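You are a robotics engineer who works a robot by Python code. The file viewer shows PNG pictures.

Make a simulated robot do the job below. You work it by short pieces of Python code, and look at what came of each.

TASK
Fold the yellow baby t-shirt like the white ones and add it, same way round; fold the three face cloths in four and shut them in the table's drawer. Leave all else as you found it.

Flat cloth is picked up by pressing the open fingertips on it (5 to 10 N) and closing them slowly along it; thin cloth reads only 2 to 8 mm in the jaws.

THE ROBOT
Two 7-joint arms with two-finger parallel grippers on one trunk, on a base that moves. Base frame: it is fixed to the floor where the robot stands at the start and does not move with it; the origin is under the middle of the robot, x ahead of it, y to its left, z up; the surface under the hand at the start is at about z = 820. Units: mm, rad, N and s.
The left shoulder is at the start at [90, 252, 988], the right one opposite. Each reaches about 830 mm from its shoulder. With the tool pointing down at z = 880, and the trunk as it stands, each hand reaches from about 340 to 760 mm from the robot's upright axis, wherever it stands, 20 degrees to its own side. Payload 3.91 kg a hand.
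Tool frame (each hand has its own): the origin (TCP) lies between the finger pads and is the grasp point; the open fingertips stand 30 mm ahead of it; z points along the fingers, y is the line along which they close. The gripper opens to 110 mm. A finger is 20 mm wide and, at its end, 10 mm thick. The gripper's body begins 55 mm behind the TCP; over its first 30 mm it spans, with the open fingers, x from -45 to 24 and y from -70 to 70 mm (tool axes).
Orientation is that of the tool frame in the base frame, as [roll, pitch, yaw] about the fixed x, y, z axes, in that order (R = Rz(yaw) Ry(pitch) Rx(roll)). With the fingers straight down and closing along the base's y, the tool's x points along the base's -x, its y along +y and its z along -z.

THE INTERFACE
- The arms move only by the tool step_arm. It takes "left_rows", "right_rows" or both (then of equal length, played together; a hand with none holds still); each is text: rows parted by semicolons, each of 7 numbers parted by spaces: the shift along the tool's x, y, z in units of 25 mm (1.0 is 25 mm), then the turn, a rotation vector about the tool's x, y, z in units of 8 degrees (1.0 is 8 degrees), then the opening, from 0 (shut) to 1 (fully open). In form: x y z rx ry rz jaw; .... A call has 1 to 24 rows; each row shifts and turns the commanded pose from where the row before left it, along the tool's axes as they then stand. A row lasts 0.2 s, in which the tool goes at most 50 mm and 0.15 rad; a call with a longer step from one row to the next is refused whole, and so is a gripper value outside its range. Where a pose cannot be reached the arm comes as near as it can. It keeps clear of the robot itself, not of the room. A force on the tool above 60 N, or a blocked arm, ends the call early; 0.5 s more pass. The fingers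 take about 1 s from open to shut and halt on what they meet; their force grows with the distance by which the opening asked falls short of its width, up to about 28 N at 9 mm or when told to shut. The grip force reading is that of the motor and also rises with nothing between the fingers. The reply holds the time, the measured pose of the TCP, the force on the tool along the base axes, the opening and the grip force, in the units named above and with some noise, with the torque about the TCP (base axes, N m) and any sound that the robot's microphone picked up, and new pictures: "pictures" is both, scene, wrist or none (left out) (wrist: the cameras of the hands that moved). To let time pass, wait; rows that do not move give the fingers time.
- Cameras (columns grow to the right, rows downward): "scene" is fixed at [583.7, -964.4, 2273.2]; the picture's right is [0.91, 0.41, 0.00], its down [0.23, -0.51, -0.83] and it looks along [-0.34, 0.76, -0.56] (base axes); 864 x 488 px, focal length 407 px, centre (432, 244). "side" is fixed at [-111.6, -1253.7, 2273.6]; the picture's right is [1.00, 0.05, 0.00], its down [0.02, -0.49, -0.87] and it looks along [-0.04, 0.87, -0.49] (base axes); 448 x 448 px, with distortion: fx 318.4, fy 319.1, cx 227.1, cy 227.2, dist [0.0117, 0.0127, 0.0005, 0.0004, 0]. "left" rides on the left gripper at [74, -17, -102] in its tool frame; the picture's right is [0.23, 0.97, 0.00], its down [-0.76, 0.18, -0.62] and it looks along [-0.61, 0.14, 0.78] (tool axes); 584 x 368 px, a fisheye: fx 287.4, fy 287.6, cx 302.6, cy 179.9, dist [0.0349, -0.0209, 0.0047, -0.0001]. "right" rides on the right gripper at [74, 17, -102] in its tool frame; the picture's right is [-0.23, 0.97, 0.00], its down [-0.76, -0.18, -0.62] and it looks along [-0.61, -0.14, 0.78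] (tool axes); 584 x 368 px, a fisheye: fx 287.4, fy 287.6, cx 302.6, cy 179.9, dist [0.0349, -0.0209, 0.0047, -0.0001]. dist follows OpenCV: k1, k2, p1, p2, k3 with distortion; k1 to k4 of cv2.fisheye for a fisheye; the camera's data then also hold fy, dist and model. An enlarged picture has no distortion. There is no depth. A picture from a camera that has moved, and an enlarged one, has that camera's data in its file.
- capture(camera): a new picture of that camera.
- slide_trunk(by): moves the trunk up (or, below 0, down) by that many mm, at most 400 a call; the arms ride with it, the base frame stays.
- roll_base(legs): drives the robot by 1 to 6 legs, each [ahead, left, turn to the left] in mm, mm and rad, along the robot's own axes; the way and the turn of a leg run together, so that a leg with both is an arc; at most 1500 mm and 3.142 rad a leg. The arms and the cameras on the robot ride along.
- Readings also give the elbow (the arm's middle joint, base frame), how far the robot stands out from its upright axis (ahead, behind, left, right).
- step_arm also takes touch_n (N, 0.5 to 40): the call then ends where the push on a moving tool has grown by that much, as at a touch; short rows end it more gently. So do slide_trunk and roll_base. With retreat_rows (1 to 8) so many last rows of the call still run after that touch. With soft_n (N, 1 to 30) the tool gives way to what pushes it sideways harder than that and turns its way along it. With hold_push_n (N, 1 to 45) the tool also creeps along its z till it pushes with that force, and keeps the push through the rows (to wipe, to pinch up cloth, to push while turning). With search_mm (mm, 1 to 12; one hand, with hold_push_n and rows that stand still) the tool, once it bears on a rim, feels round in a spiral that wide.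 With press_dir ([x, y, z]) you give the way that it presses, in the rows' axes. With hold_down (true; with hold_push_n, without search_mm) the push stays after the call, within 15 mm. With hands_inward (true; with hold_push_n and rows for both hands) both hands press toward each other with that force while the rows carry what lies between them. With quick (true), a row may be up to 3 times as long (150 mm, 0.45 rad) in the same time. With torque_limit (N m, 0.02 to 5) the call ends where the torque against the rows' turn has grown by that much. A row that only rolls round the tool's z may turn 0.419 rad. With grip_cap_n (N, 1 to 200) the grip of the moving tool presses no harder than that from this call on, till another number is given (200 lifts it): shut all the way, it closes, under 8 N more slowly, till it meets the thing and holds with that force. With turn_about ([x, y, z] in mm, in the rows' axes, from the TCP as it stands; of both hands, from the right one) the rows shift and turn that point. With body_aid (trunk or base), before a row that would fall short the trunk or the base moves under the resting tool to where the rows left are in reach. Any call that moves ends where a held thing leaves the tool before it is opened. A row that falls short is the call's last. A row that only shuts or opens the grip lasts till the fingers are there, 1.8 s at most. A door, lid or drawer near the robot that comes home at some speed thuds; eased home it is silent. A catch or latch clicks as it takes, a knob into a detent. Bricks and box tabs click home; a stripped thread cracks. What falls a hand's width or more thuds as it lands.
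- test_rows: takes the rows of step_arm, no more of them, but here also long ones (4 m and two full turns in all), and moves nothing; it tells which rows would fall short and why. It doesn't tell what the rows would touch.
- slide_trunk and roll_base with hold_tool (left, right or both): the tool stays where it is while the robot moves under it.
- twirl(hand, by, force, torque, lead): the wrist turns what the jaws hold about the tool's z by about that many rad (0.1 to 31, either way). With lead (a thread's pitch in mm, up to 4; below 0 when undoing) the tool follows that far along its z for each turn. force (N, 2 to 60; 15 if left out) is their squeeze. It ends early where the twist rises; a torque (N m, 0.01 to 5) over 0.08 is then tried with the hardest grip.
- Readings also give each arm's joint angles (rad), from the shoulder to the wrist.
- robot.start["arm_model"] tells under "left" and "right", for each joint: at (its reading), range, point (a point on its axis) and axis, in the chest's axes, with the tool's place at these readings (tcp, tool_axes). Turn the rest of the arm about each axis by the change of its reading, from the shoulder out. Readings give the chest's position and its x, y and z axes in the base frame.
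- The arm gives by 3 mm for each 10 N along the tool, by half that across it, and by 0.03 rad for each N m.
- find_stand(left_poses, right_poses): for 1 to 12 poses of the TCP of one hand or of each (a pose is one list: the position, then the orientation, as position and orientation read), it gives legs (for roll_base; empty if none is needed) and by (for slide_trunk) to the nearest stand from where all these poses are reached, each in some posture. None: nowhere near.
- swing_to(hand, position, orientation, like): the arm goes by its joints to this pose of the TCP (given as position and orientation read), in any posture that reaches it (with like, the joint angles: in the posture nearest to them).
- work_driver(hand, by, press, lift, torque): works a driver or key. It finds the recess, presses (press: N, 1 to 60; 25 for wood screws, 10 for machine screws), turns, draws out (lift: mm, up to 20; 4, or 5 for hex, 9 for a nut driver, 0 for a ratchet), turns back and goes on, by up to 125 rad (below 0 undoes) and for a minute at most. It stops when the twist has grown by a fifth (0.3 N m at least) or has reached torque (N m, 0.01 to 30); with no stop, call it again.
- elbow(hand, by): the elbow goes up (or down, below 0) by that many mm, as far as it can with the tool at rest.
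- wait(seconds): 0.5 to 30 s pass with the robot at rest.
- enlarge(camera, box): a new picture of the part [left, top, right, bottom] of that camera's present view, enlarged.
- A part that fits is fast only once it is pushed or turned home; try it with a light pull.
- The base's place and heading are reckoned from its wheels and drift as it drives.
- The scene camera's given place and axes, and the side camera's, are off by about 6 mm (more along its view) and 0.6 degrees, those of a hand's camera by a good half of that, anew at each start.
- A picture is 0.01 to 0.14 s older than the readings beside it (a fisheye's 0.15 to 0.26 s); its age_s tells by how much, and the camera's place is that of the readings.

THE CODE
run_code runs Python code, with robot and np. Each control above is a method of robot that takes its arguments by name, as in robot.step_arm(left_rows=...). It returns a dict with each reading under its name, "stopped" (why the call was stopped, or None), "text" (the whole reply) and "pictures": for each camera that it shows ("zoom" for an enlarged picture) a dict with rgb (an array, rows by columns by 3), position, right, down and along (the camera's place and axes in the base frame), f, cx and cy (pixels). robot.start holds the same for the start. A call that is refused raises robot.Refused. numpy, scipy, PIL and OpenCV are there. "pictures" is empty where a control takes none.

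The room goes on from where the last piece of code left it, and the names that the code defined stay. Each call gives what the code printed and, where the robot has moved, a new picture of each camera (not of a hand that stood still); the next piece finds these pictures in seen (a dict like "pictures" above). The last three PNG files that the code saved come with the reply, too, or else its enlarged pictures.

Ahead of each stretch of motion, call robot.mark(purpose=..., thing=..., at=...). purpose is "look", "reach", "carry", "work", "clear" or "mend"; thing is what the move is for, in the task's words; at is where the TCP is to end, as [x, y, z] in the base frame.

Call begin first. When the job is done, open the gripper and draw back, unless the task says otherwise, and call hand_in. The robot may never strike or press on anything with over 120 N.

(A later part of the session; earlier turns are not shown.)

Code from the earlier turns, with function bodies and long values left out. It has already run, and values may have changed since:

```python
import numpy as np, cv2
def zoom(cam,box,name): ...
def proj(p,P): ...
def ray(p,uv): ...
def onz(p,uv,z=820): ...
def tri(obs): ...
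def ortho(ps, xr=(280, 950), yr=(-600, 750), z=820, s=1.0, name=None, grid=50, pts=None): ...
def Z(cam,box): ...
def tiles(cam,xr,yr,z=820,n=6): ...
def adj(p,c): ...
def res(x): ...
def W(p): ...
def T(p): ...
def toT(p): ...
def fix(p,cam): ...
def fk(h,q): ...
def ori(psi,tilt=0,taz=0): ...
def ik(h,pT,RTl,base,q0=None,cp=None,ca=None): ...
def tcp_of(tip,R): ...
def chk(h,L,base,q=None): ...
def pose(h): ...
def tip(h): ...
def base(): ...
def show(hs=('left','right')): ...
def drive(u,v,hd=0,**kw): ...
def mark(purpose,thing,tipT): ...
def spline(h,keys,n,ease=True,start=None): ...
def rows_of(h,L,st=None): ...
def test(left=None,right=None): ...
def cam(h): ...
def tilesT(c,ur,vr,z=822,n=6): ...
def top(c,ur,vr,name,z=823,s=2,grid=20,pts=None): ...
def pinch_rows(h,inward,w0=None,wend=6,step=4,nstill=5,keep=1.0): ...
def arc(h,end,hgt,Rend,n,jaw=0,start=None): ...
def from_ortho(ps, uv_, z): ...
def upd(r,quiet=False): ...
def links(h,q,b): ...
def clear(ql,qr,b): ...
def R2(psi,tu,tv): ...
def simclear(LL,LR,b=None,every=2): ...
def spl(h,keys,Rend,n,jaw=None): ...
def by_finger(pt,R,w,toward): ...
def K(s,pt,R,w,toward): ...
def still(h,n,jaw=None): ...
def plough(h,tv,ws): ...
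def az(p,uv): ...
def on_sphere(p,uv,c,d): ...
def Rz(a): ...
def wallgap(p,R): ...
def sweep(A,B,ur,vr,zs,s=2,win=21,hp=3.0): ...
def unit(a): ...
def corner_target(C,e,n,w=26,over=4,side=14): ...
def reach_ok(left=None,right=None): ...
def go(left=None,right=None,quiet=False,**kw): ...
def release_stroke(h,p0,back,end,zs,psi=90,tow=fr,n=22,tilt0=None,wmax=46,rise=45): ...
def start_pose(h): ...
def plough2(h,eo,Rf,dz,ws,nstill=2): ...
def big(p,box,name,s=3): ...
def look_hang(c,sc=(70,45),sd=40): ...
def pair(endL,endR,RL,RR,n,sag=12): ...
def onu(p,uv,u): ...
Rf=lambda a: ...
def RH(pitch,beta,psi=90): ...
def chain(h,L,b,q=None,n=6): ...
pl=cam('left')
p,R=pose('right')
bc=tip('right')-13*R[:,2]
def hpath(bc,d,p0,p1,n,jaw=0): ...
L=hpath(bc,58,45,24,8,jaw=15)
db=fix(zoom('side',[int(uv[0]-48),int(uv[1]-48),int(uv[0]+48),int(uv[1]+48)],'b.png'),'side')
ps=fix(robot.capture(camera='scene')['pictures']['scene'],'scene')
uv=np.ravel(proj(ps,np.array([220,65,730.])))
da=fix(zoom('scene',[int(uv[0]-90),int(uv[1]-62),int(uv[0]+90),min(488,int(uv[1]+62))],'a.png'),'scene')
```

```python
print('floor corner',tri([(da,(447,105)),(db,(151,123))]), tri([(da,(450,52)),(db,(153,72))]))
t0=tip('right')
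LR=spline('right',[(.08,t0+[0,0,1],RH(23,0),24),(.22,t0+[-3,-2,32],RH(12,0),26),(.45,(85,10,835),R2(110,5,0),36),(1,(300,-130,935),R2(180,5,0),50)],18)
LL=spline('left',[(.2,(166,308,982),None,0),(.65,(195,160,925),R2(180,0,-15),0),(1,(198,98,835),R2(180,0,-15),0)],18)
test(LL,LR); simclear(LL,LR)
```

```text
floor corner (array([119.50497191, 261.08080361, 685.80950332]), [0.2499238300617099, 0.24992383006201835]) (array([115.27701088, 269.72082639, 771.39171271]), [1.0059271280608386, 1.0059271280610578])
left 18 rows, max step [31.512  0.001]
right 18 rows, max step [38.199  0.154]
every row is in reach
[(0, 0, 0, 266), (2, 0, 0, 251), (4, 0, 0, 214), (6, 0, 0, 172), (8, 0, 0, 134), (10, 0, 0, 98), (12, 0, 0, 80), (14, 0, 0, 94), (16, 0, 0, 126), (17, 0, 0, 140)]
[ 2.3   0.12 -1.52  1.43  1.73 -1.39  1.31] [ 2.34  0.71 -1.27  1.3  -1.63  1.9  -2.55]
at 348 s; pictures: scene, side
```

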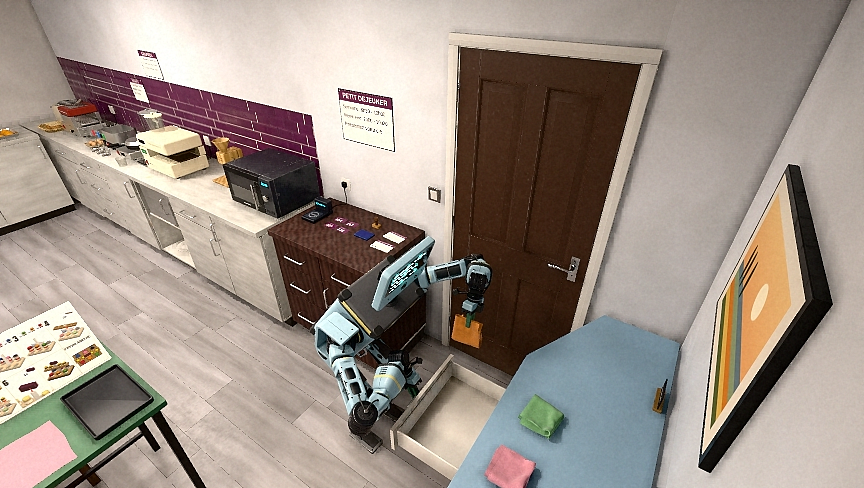

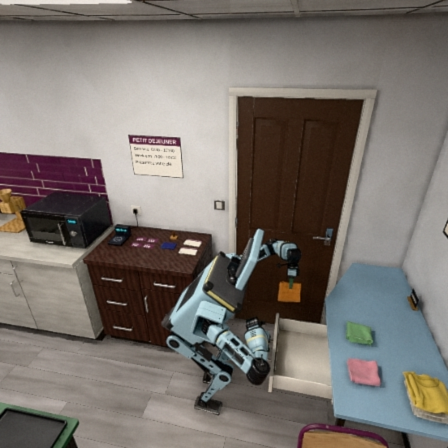

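```python
LR=spline('right',[(.08,t0+[0,0,1],RH(23,0),24),(.21,t0+[-4,-2,32],RH(13,0),25),(.4,(58,35,815),R2(100,6,0),28),(1,(300,-130,935),R2(180,5,0),50)],21)
LL=spline('left',[(.25,(166,308,982),None,0),(.7,(195,160,925),R2(180,0,-15),0),(1,(198,98,835),R2(180,0,-15),0)],21)
test(LL,LR); simclear(LL,LR)
mark('carry','orange face cloth',(195,169,717))
go(LL,LR)
top('left',(60,420),(-150,290),'a.png',z=686,s=2)
ps=fix(robot.capture(camera='side')['pictures']['side'],'side'); uv=np.ravel(proj(ps,np.array([220,85,760.])))
db=fix(zoom('side',[int(uv[0]-36),int(uv[1]-36),int(uv[0]+36),int(uv[1]+36)],'b.png'),'side')
ps=fix(robot.capture(camera='scene')['pictures']['scene'],'scene'); uv=np.ravel(proj(ps,np.array([220,85,760.])))
da=fix(zoom('scene',[int(uv[0]-70),int(uv[1]-45),int(uv[0]+70),min(488,int(uv[1]+45))],'c.png'),'scene')
```

```text
left 21 rows, max step [27.003  0.001]
right 21 rows, max step [32.398  0.138]
every row is in reach
[(0, 0, 0, 267), (2, 0, 0, 258), (4, 0, 0, 229), (6, 0, 0, 203), (8, 0, 0, 173), (10, 0, 0, 146), (12, 0, 0, 106), (14, 0, 0, 77), (16, 0, 0, 79), (18, 0, 0, 107), (20, 0, 0, 140), (20, 0, 0, 140)]
[ 2.3   0.12 -1.52  1.43  1.73 -1.39  1.31] [ 2.34  0.71 -1.26  1.3  -1.63  1.91 -2.55]
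>> None ['stops so far: 1']
t 353.8 base [-326.6  178.5    0.5] chest [-255.  179. 1000.]
left tip [198.4  97.8 834.7] psi 179.9 z [ 0.   -0.26 -0.97] w 12.7 grip 25.4 F [-0.8  0.2 -0.5] q [ 2.3   0.12 -1.52  1.44  1.72 -1.39  1.31] el [  92.  443. 1022.]
right tip [ 302.1 -130.8  928.9] psi -179.8 z [ 0.07  0.   -1.  ] w 50.6 grip 0.1 F [-0.1 -0.3 -0.1] q [ 2.41  0.72 -1.41  1.27 -1.55  1.84 -2.57] el [  28. -267. 1048.]
b.png 6.23 times; it has an f, cx and cy of its own (448, 448, 3)
c.png 5.42 times; it has an f, cx and cy of its own (488, 864, 3)
at 355 s; pictures: scene, right, left, side, a.png, b.png, c.png
```

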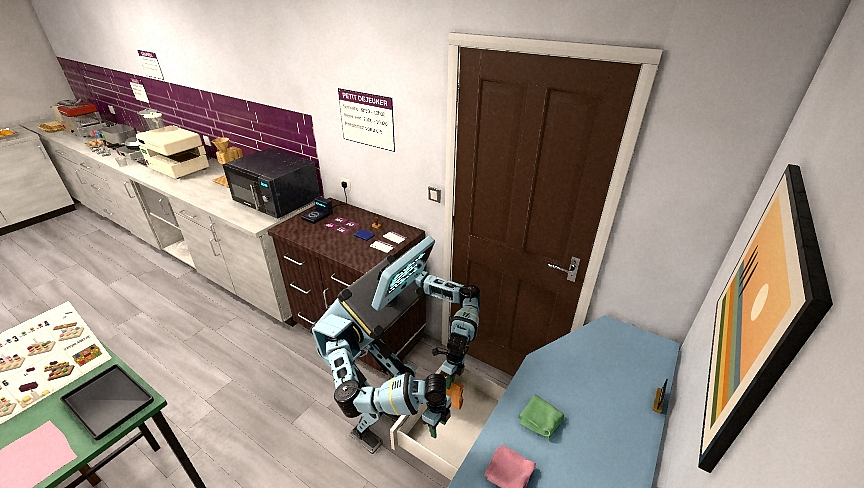

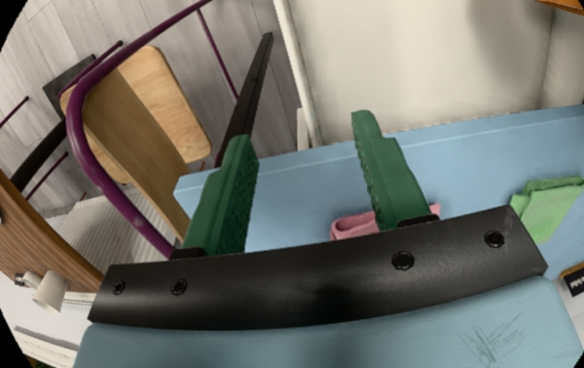

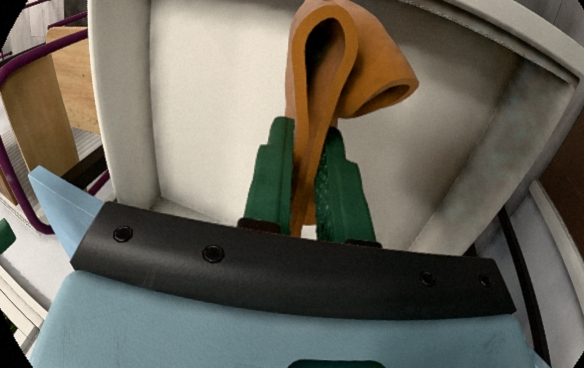

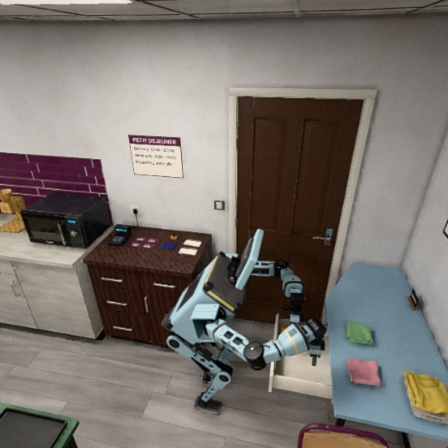

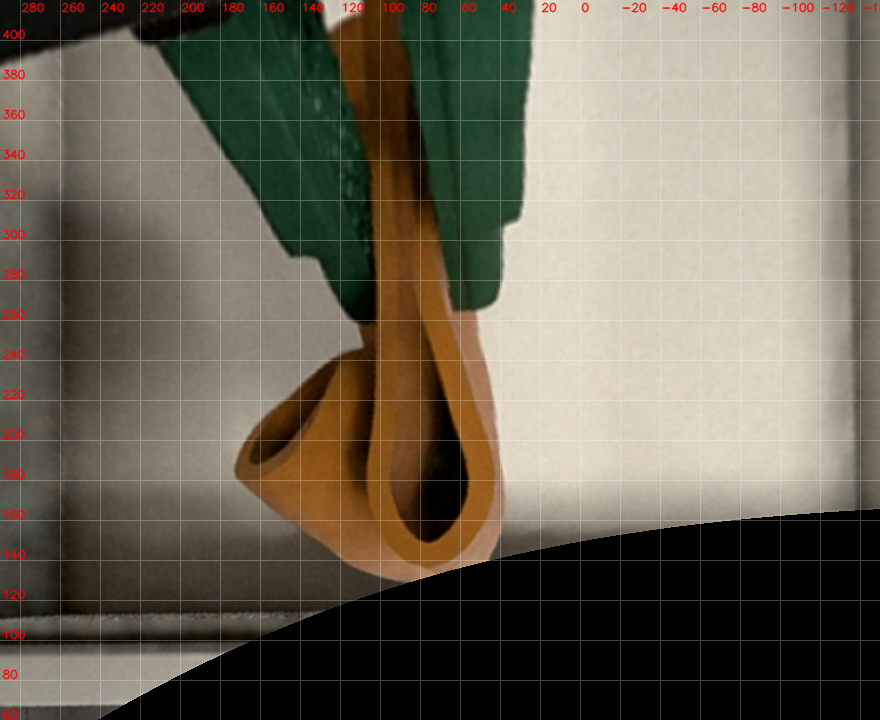

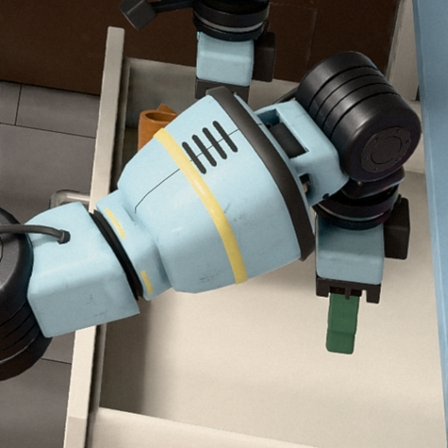

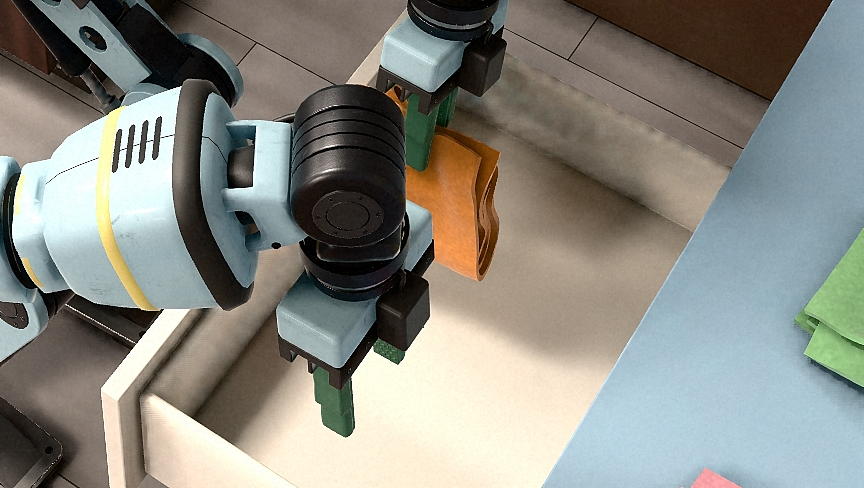

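```python
print(np.round(onu(da,(481,279),265)),np.round(onu(da,(498,152),265)))
LL=spline('left',[(.36,(194,102,784),R2(180,0,-20),0),(.68,(194,135,750),R2(180,0,-22),0),(1,(194,169,719),R2(180,0,-14),0)],12)
test(LL)
go(LL)
top('left',(100,320),(20,290),'a.png',z=695,s=3)
ps=fix(robot.capture(camera='scene')['pictures']['scene'],'scene'); uv=np.ravel(proj(ps,np.array([200,150,710.])))
da=fix(zoom('scene',[int(uv[0]-45),int(uv[1]-28),int(uv[0]+45),min(488,int(uv[1]+28))],'c.png'),'scene')
```

```text
[265.  82. 759.] [265.  95. 897.]
left 12 rows, max step [17.242  0.041]
every row is in reach
>> None ['stops so far: 1']
t 357.5 base [-326.5  178.6    0.5] chest [-254.  179.  999.]
left tip [194.  169.5 718.8] psi -180.0 z [ 0.   -0.24 -0.97] w 12.6 grip 25.0 F [-0.6  0.  -0.2] q [ 2.13  0.32 -1.64  1.62  1.56 -1.25  1.29] el [ 84. 510. 961.]
right tip [ 301.9 -130.6  928.9] psi -179.9 z [ 0.07  0.   -1.  ] w 50.6 grip 0.0 F [-0.1 -0.1  0.2] q [ 2.41  0.72 -1.4   1.27 -1.55  1.84 -2.57] el [  29. -267. 1047.]
c.png 8.71 times; it has an f, cx and cy of its own (488, 864, 3)
at 358 s; pictures: scene, left, side, a.png, c.png
```

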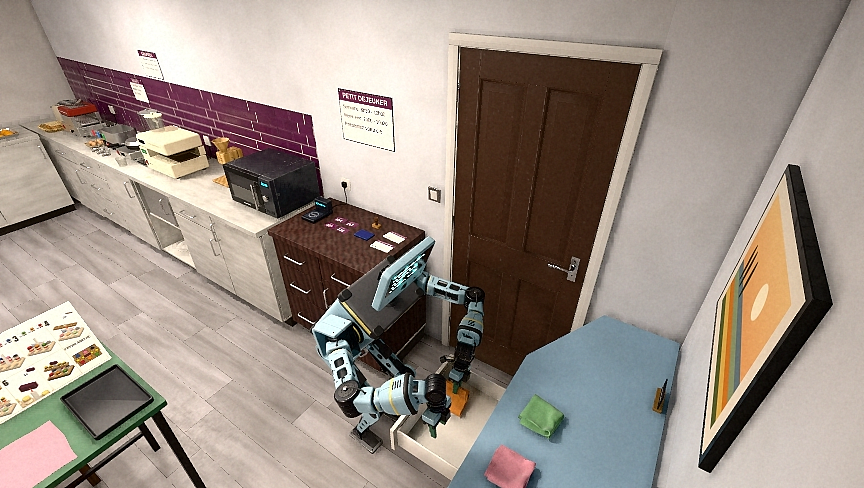

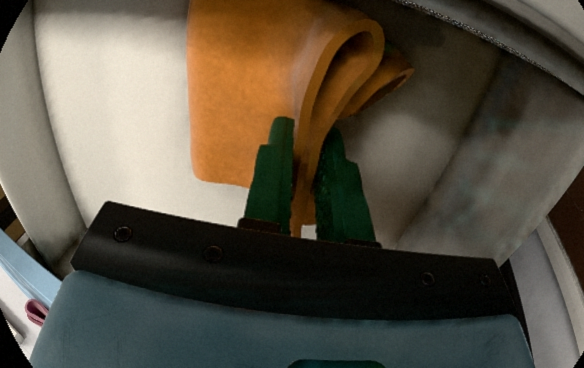

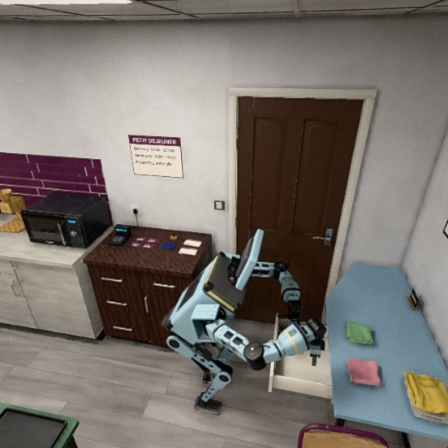

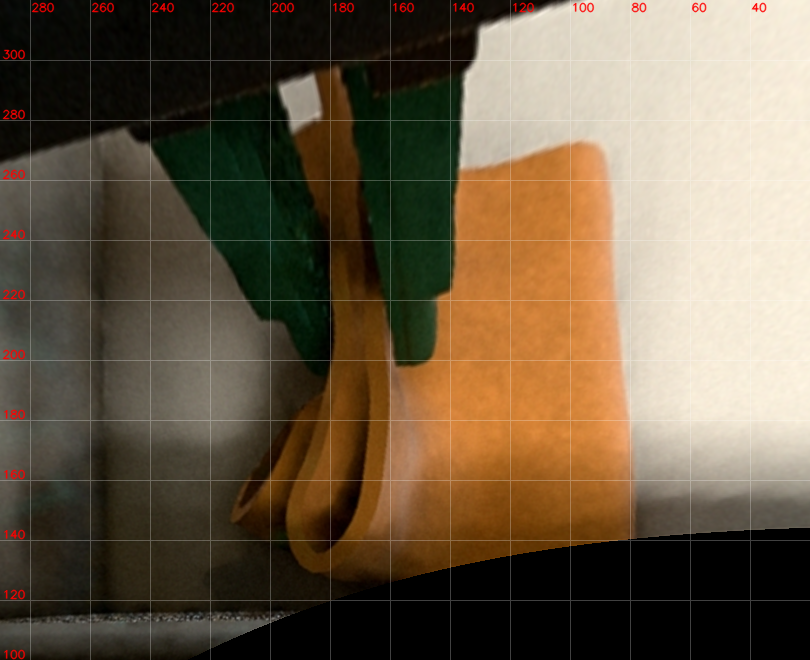

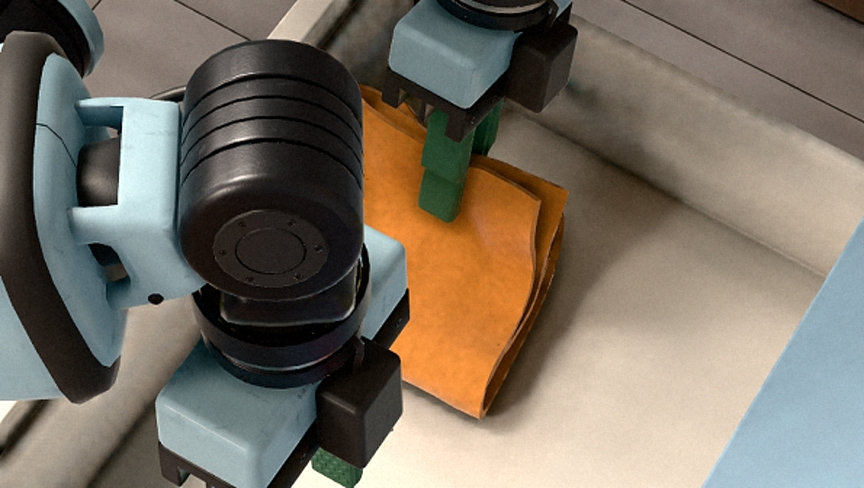

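```python
Rl=R2(180,0,-14)
LL=spline('left',[(.06,(194,169.5,719),Rl,40),(.2,(194,171,720),Rl,70),(.45,(194,184,732),R2(180,0,-10),70),(.75,(194,195,800),R2(180,0,-5),66),(1,(194,205,860),R2(180,0,0),60)],12)
test(LL)
mark('clear','orange face cloth',(194,205,860))
go(LL)
top('left',(100,320),(20,290),'a.png',z=695,s=3)
ps=fix(robot.capture(camera='scene')['pictures']['scene'],'scene'); uv=np.ravel(proj(ps,np.array([200,150,710.])))
da=fix(zoom('scene',[int(uv[0]-45),int(uv[1]-28),int(uv[0]+45),min(488,int(uv[1]+28))],'c.png'),'scene')
zoom('left',[130,0,400,200],'b.png')
```

```text
left 12 rows, max step [27.503  0.03 ]
every row is in reach
>> None ['stops so far: 1']
t 361.0 base [-326.6  178.5    0.5] chest [-254.  179.  999.]
left tip [194.2 204.8 860.2] psi -180.0 z [-0. -0. -1.] w 61.6 grip 0.0 F [ 0.1 -0.1 -0.1] q [ 2.42  0.26 -1.57  1.55  1.78 -1.62  1.29] el [  81.  492. 1057.]
right tip [ 302.  -130.6  928.9] psi -179.9 z [ 0.07  0.   -1.  ] w 50.6 grip 0.0 F [0.2 0.1 0. ] q [ 2.41  0.72 -1.4   1.27 -1.55  1.84 -2.57] el [  28. -267. 1047.]
c.png 8.71 times; it has an f, cx and cy of its own (488, 864, 3)
b.png 1.70 times; it has an f, cx and cy of its own (584, 584, 3)
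at 361 s; pictures: scene, left, side, a.png, c.png, b.png
```

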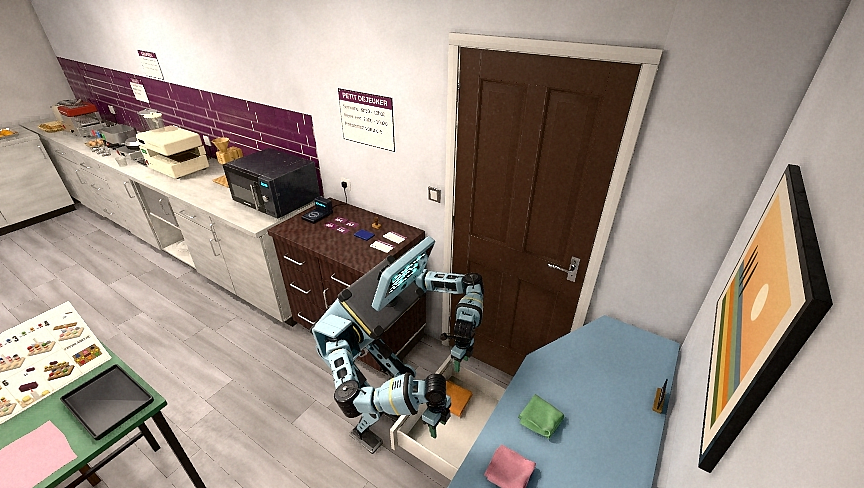

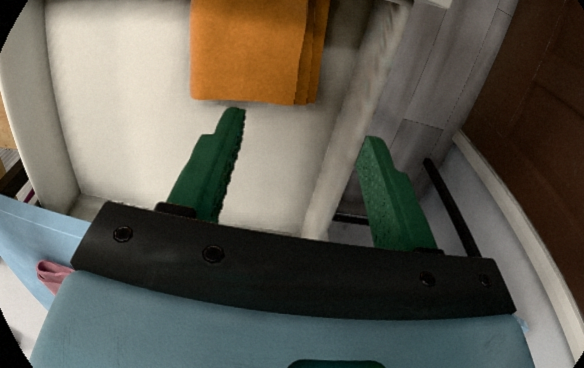

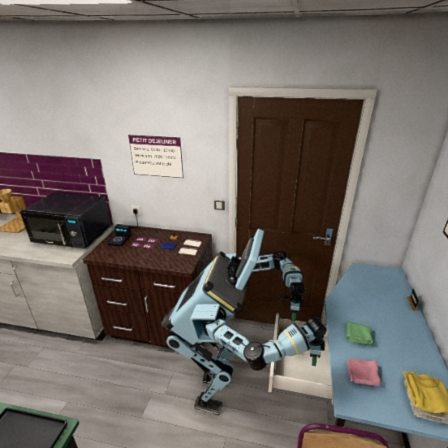

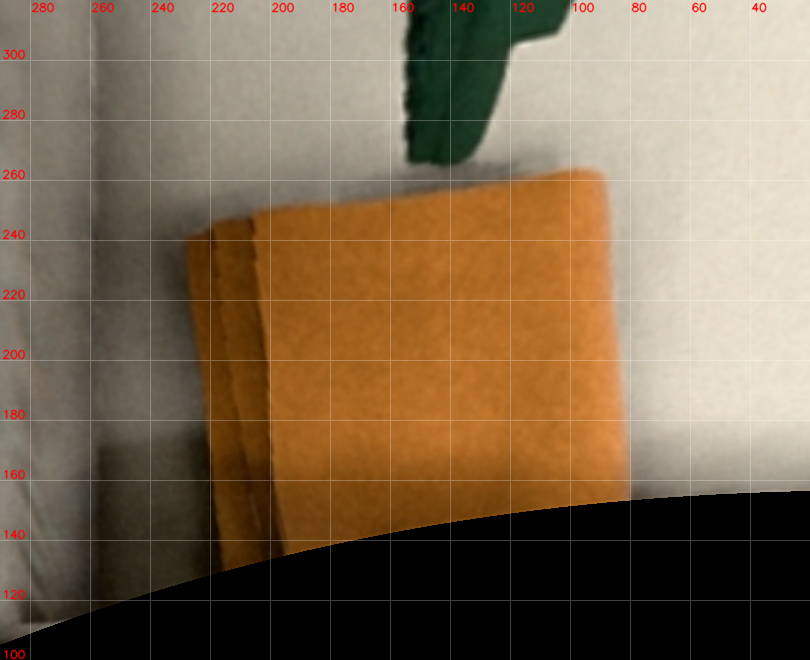

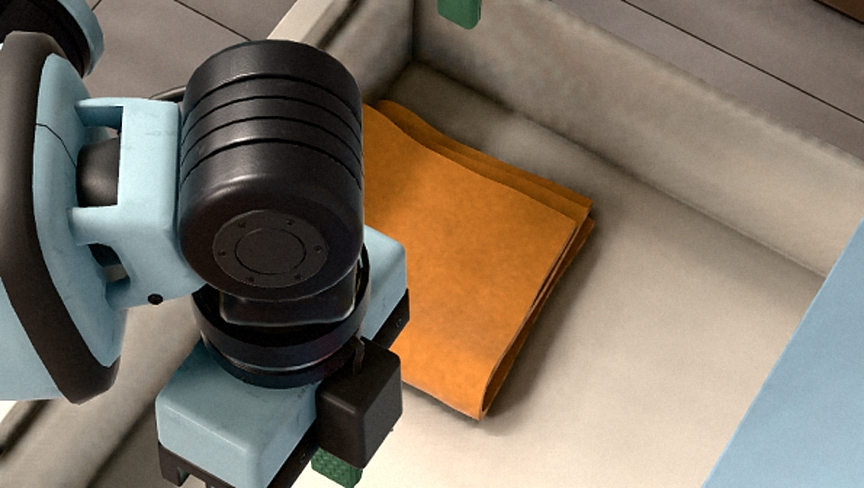

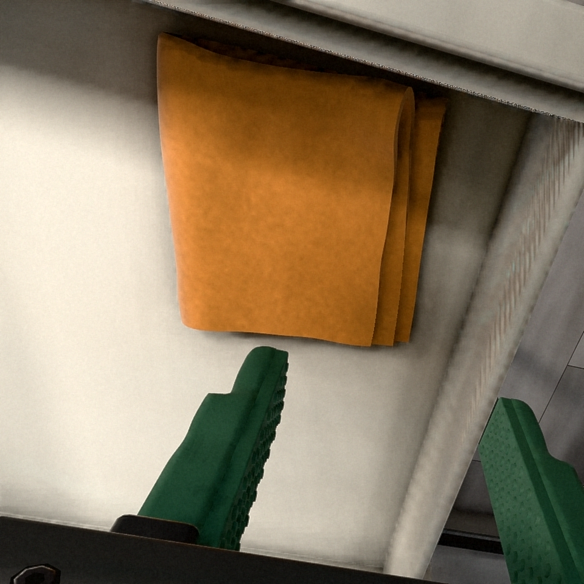

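```python
top('scene',(450,680),(-180,300),'a.png',z=828,s=2)
top('side',(450,680),(-180,300),'b.png',z=828,s=2)
ps=fix(robot.capture(camera='scene')['pictures']['scene'],'scene'); uv=np.ravel(proj(ps,np.array([560,50,830.])))
zoom('scene',[int(uv[0]-70),int(uv[1]-50),int(uv[0]+70),488],'c.png')
```

```text
c.png 5.14 times; it has an f, cx and cy of its own (488, 864, 3)
at 361 s; pictures: a.png, b.png, c.png
```

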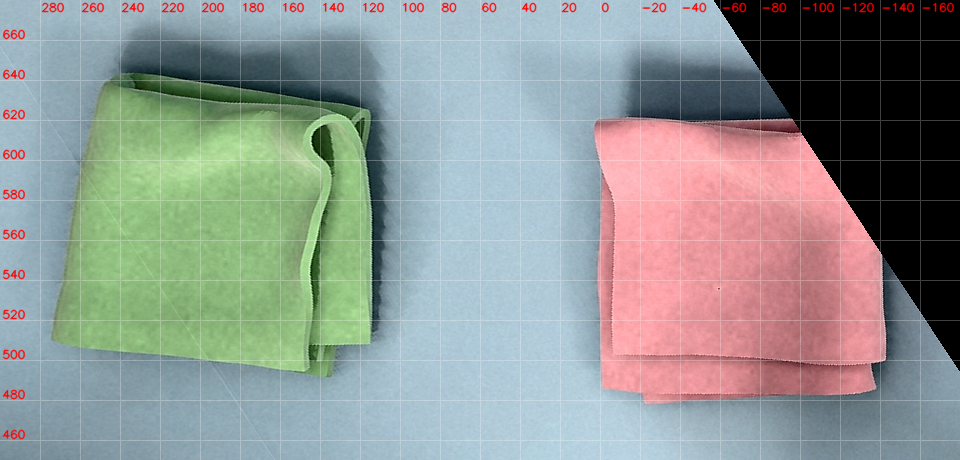

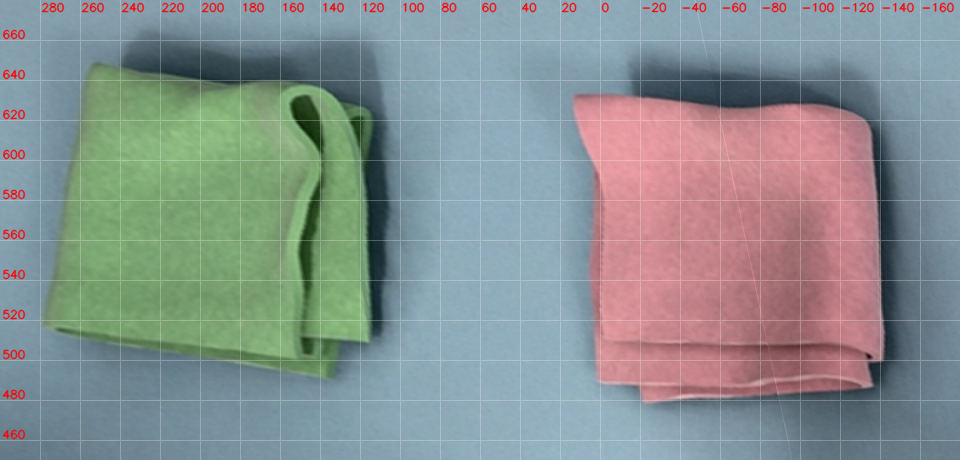

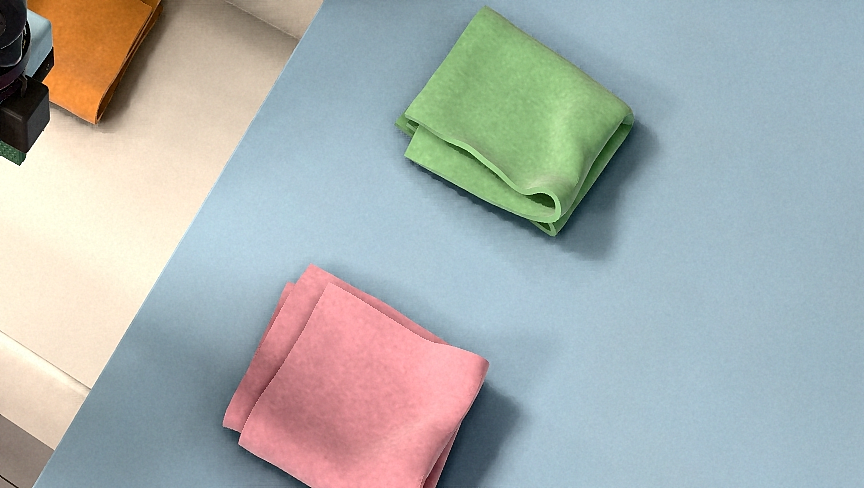

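```python
LL=spline('left',[(.4,(175,260,930),None,60),(1,(120,410,985),R2(180,5,0),60)],9)
test(LL)
mark('clear','orange face cloth',(120,410,985))
go(LL,quiet=True)
mark('reach','pink face cloth',(552,-25,835))
drive(-100,190,0)
top('right',(450,680),(-180,100),'a.png',z=828,s=3)
top('scene',(450,680),(-180,100),'b.png',z=828,s=3)
```

```text
left 9 rows, max step [36.815  0.02 ]
every row is in reach
>> None ['stops so far: 1']
>> None ['stops so far: 1']
t 365.4 base [-105.4  190.4    0.2] chest [ -33.  192. 1000.]
left tip [342.5 420.6 984.9] psi 179.8 z [ 0.09  0.   -1.  ] w 61.6 grip 0.1 F [-0.5  0.5 -0.5] q [ 2.64  0.87 -1.4   1.97  1.96 -1.87  1.18] el [ 196.  679. 1092.]
right tip [ 522.6 -119.9  928.9] psi 179.9 z [ 0.07  0.   -1.  ] w 50.6 grip 0.0 F [ 0.2 -0.1 -0.2] q [ 2.41  0.72 -1.41  1.27 -1.55  1.84 -2.57] el [ 248. -256. 1047.]
at 365 s; pictures: scene, right, left, side, a.png, b.png
```

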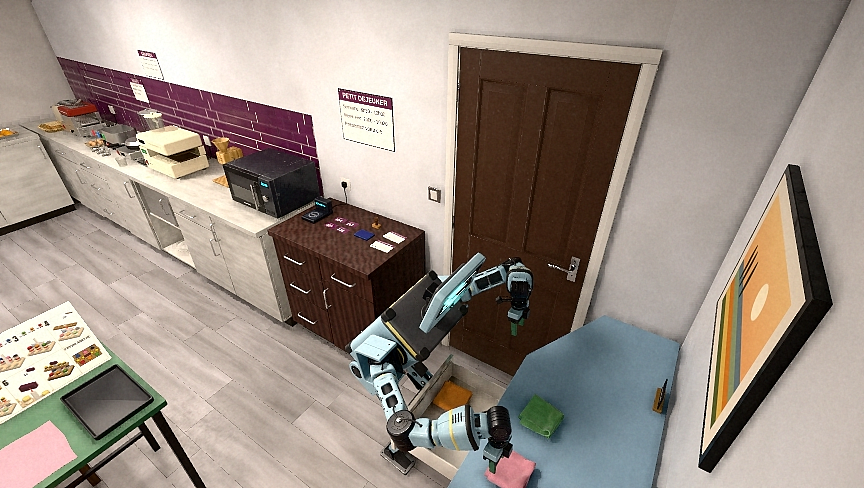

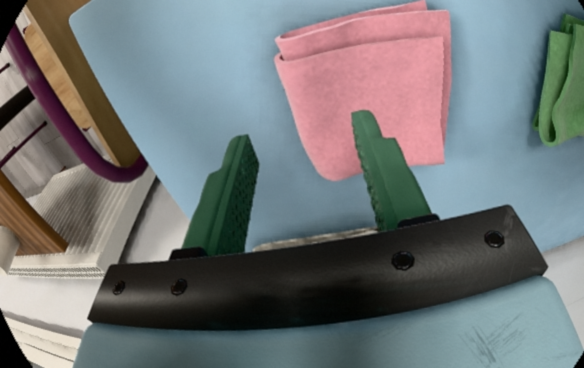

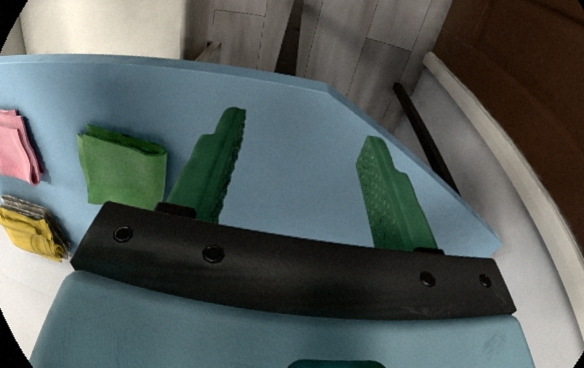

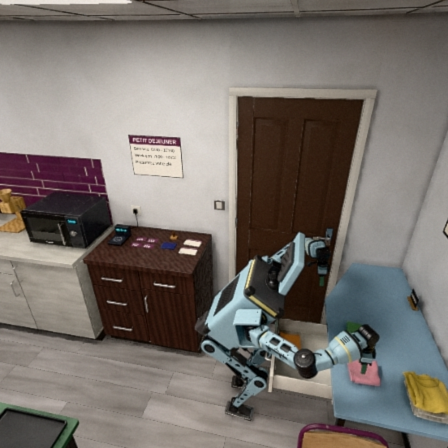

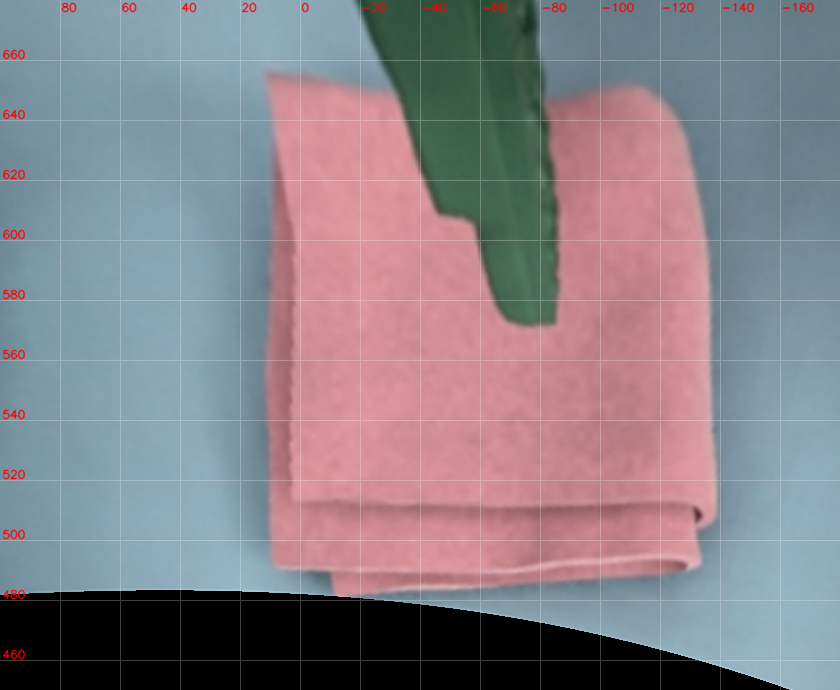

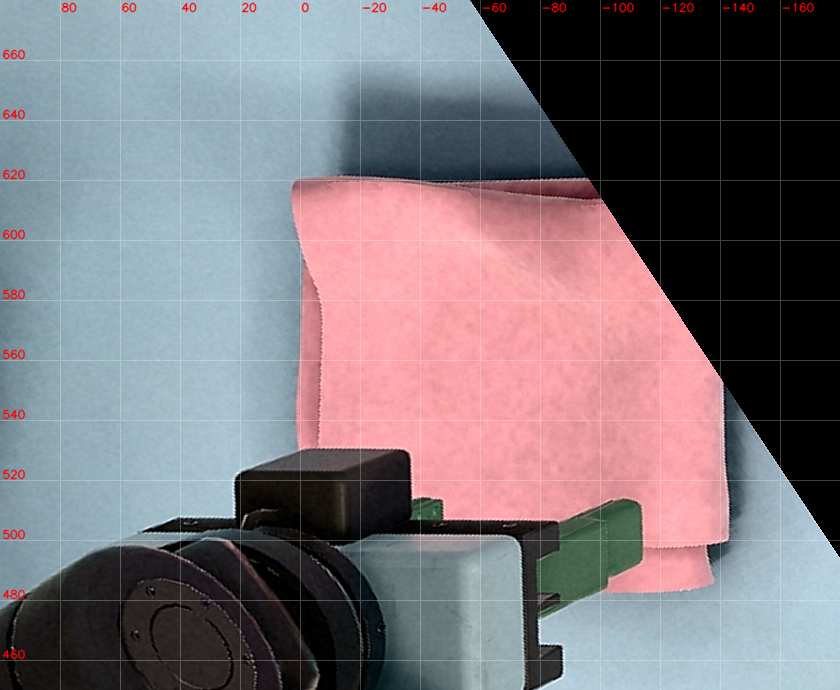

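```python
Rf=lambda a: R2(180,0,-a)
tow=np.array([0,-1.,0])
LR=spline('right',[K(.6,(554,-54,880),Rf(6),61,tow),K(1,(558,-48,843),Rf(8.8),61,tow)],9)
test(None,LR)
go(None,LR)
top('right',(470,660),(-100,60),'a.png',z=828,s=4)
```

```text
right 9 rows, max step [27.659  0.029]
every row is in reach
>> None ['stops so far: 1']
t 367.5 base [-105.   190.4    0.2] chest [ -33.  192. 1000.]
left tip [342.7 420.6 985.1] psi 179.8 z [ 0.09  0.   -1.  ] w 61.6 grip 0.2 F [-0.6  0.  -0.2] q [ 2.64  0.87 -1.4   1.97  1.96 -1.87  1.18] el [ 196.  679. 1092.]
right tip [558.6 -18.5 838.1] psi 180.0 z [-0.   -0.16 -0.99] w 60.6 grip 0.1 F [-0.1 -0.1 -0.1] q [ 2.3   0.38 -1.52  1.06 -1.66  1.78 -2.48] el [ 303. -155. 1019.]
at 368 s; pictures: scene, right, side, a.png
```

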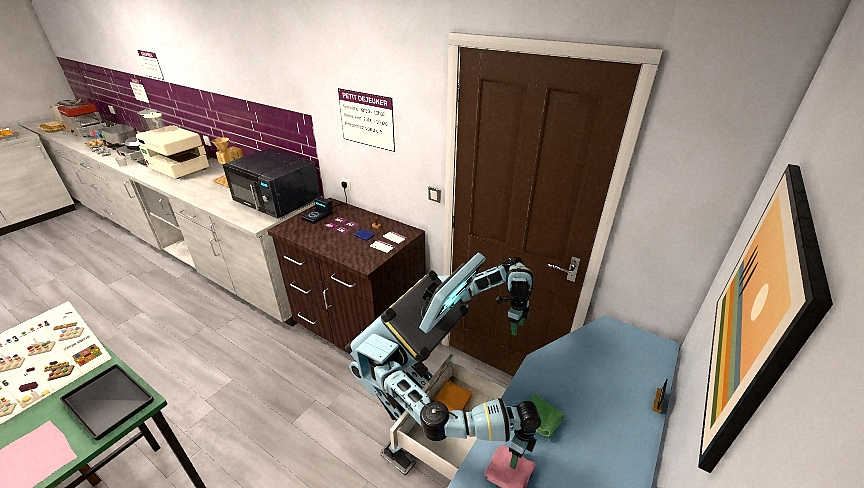

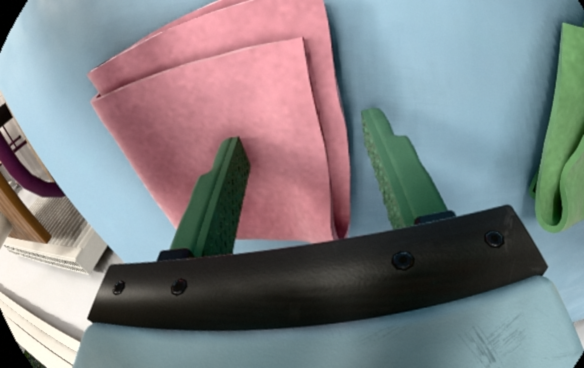

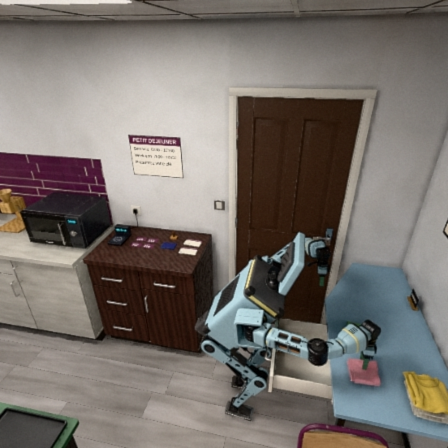

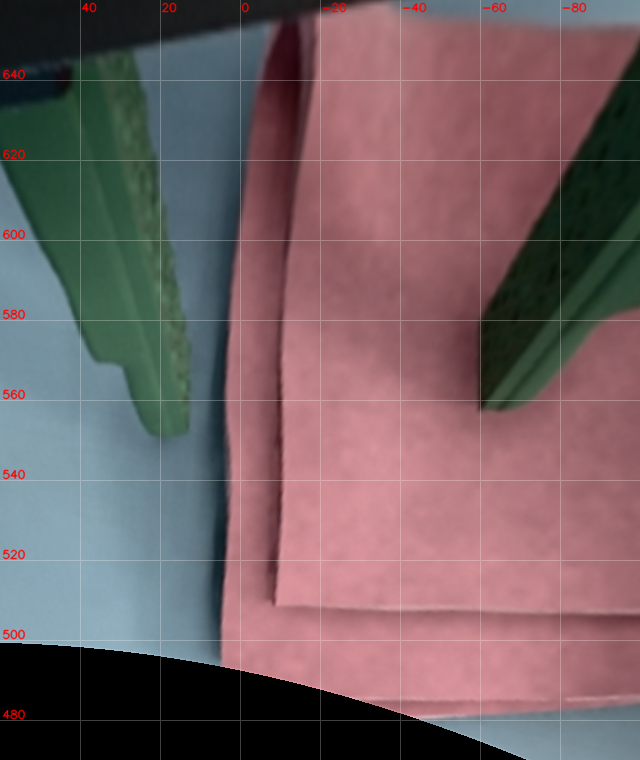

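```python
Lp=plough2('right',(0,1,0),Rf,10.5,[56,51,46,41,36,32,28,24,21],nstill=4)
test(None,Lp)
r=go(None,Lp,hold_push_n=8)
zoom('right',[150,0,450,250],'a.png')
```

```text
right 15 rows, max step [2.19  0.038]
every row is in reach
>> None ['stops so far: 1']
t 371.1 base [-105.   190.4    0.2] chest [ -34.  192. 1000.]
left tip [341.8 420.9 985.2] psi 179.8 z [ 0.09  0.   -1.  ] w 61.6 grip 0.1 F [-0.5  0.3 -0.1] q [ 2.64  0.87 -1.4   1.97  1.96 -1.87  1.18] el [ 196.  679. 1092.]
right tip [558.1 -39.8 831.7] psi -179.9 z [ 0.   -0.36 -0.93] w 13.9 grip 26.3 F [-0.4 -1.3  9.5] q [ 2.31  0.33 -1.62  1.04 -1.77  1.85 -2.47] el [ 307. -140. 1021.]
a.png 1.53 times; it has an f, cx and cy of its own (584, 584, 3)
at 371 s; pictures: scene, right, side, a.png
```

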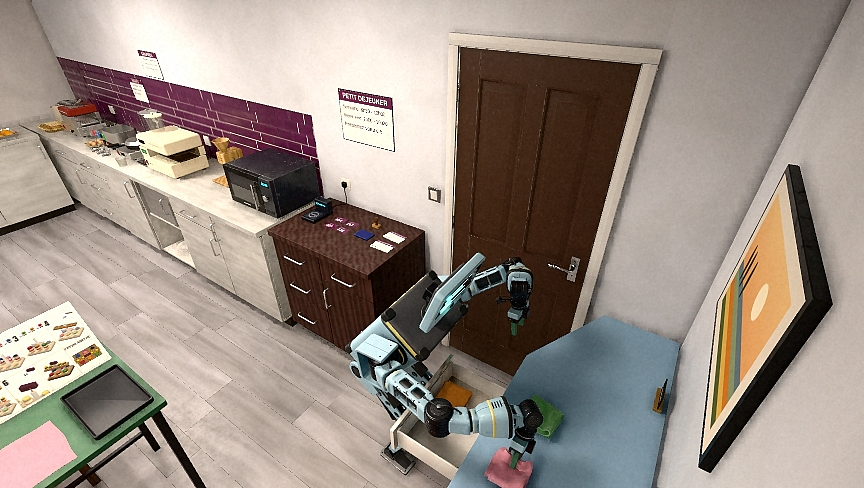

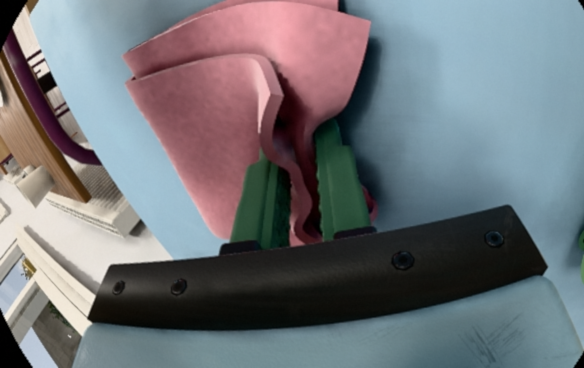

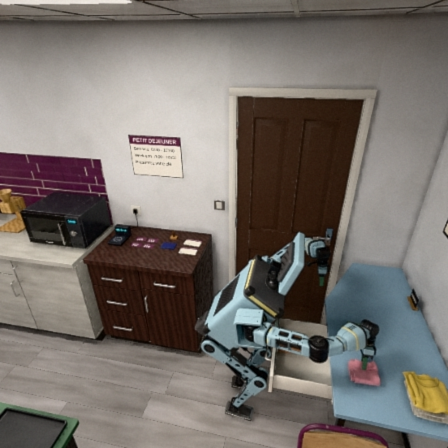

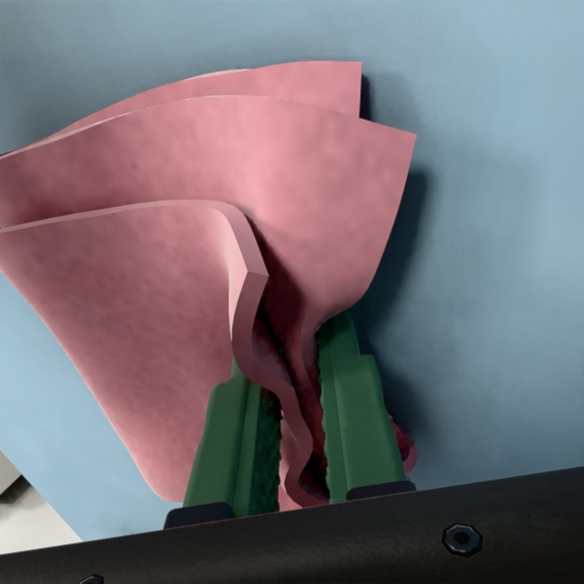

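```python
mark('carry','pink face cloth',(320,-30,720))
go(None,spline('right',[(1,(556,-46,882),R2(180,0,-20),0)],5))
zoom('right',[120,0,450,250],'a.png')
top('left',(450,680),(-180,60),'b.png',z=828,s=3)
p=zoom('left',[0,85,90,215],'c.png')
```

```text
>> None ['stops so far: 1']
t 372.5 base [-105.   190.4    0.2] chest [ -33.  192. 1000.]
left tip [342.4 420.9 985. ] psi 179.8 z [ 0.09  0.   -1.  ] w 61.6 grip 0.0 F [-0.3  0.2 -0.4] q [ 2.64  0.87 -1.4   1.97  1.96 -1.87  1.18] el [ 196.  679. 1092.]
right tip [555.4 -44.5 880.1] psi -179.8 z [-0.   -0.35 -0.94] w 12.9 grip 24.1 F [-0.  -0.5 -1.1] q [ 2.45  0.33 -1.72  1.02 -1.62  1.85 -2.51] el [ 300. -140. 1061.]
a.png 1.35 times; it has an f, cx and cy of its own (584, 584, 3)
c.png 2.27 times; it has an f, cx and cy of its own (584, 584, 3)
at 373 s; pictures: scene, right, side, a.png, b.png, c.png
```

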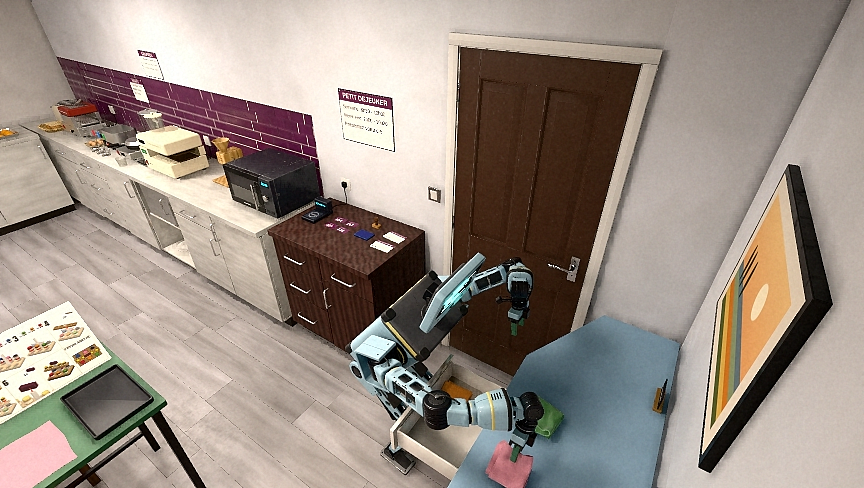

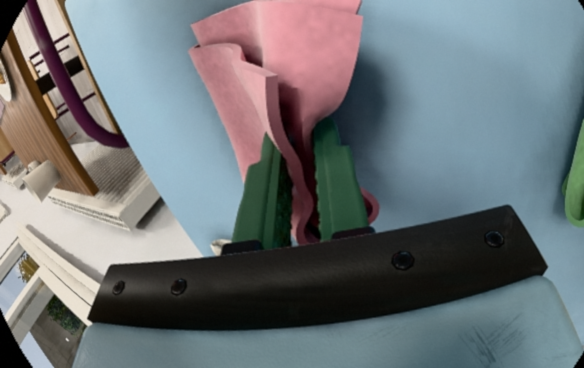

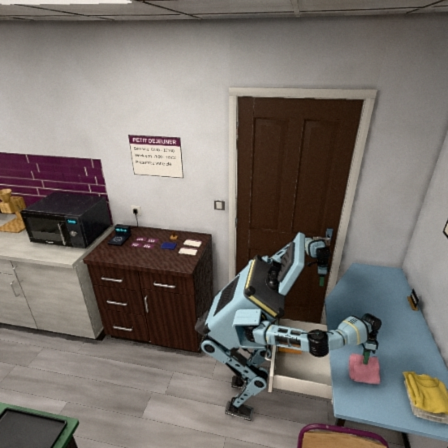

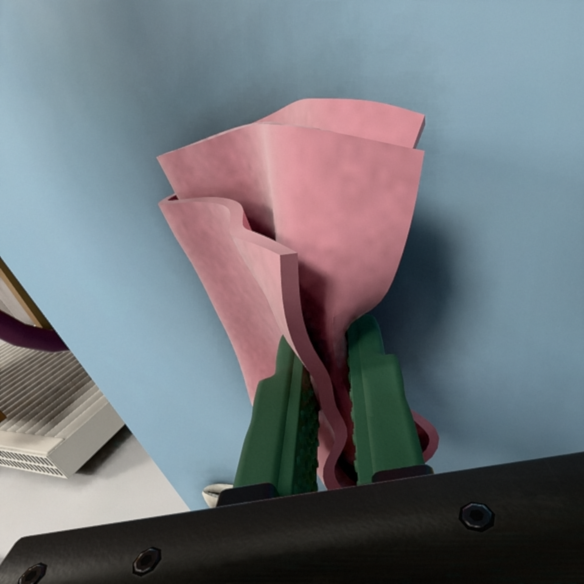

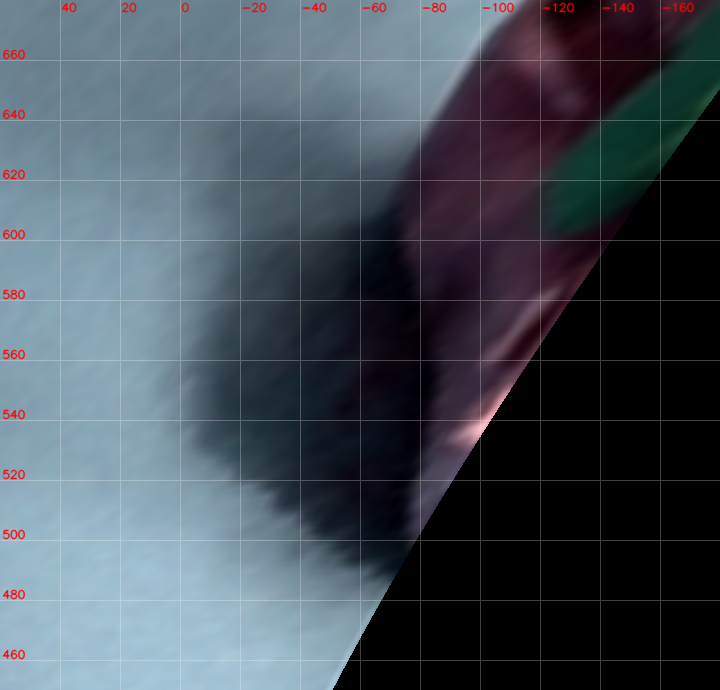

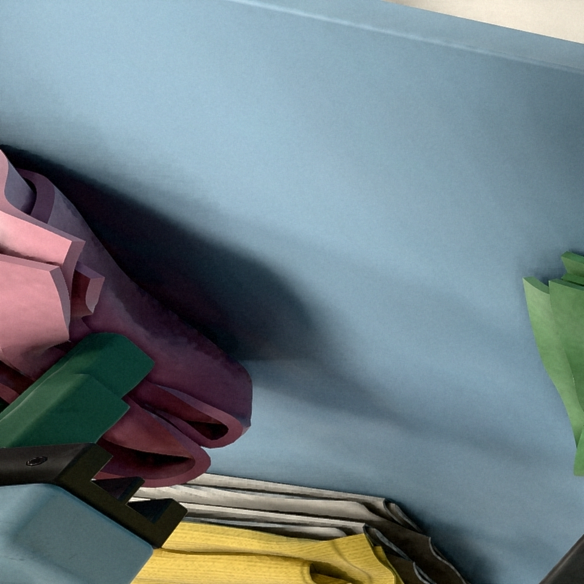

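```python
LR=spline('right',[(.25,(540,-55,945),None,0),(.6,(385,-72,948),R2(180,0,-16),0),(.78,(322,-78,915),R2(180,0,-15),0),(1,(315,-78,830),R2(180,0,-15),0)],19)
test(None,LR+[(np.array([315,-75,785.]),R2(180,0,-20),0),(np.array([315,-8,722.]),R2(180,0,-14),0)])
go(None,LR)
top('right',(150,450),(-180,280),'a.png',z=689,s=2)
ps=fix(robot.capture(camera='scene')['pictures']['scene'],'scene'); uv=np.ravel(proj(ps,np.array([300,-40,760.])))
da=fix(zoom('scene',[int(uv[0]-60),int(uv[1]-40),int(uv[0]+60),min(488,int(uv[1]+40))],'c.png'),'scene')
ps=fix(robot.capture(camera='side')['pictures']['side'],'side'); uv=np.ravel(proj(ps,np.array([300,-40,760.])))
db=fix(zoom('side',[int(uv[0]-36),int(uv[1]-36),int(uv[0]+36),int(uv[1]+36)],'b.png'),'side')
```

```text
right 21 rows, max step [89.162  0.105]
every row is in reach
>> None ['stops so far: 1']
t 376.8 base [-105.   190.4    0.2] chest [ -33.  192. 1000.]
left tip [342.4 420.7 984.9] psi 179.8 z [ 0.09  0.   -1.  ] w 61.6 grip 0.1 F [-0.3  0.4 -0.1] q [ 2.64  0.87 -1.4   1.97  1.96 -1.87  1.18] el [ 196.  679. 1093.]
right tip [315.5 -77.2 828.5] psi 179.8 z [ 0.   -0.25 -0.97] w 12.9 grip 23.6 F [-0.3 -0.  -0.8] q [ 2.52  0.93 -1.76  2.22 -1.45  1.76 -1.86] el [ 199. -308. 1053.]
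c.png 6.10 times; it has an f, cx and cy of its own (488, 864, 3)
b.png 6.24 times; it has an f, cx and cy of its own (448, 448, 3)
at 377 s; pictures: scene, right, side, a.png, c.png, b.png
```

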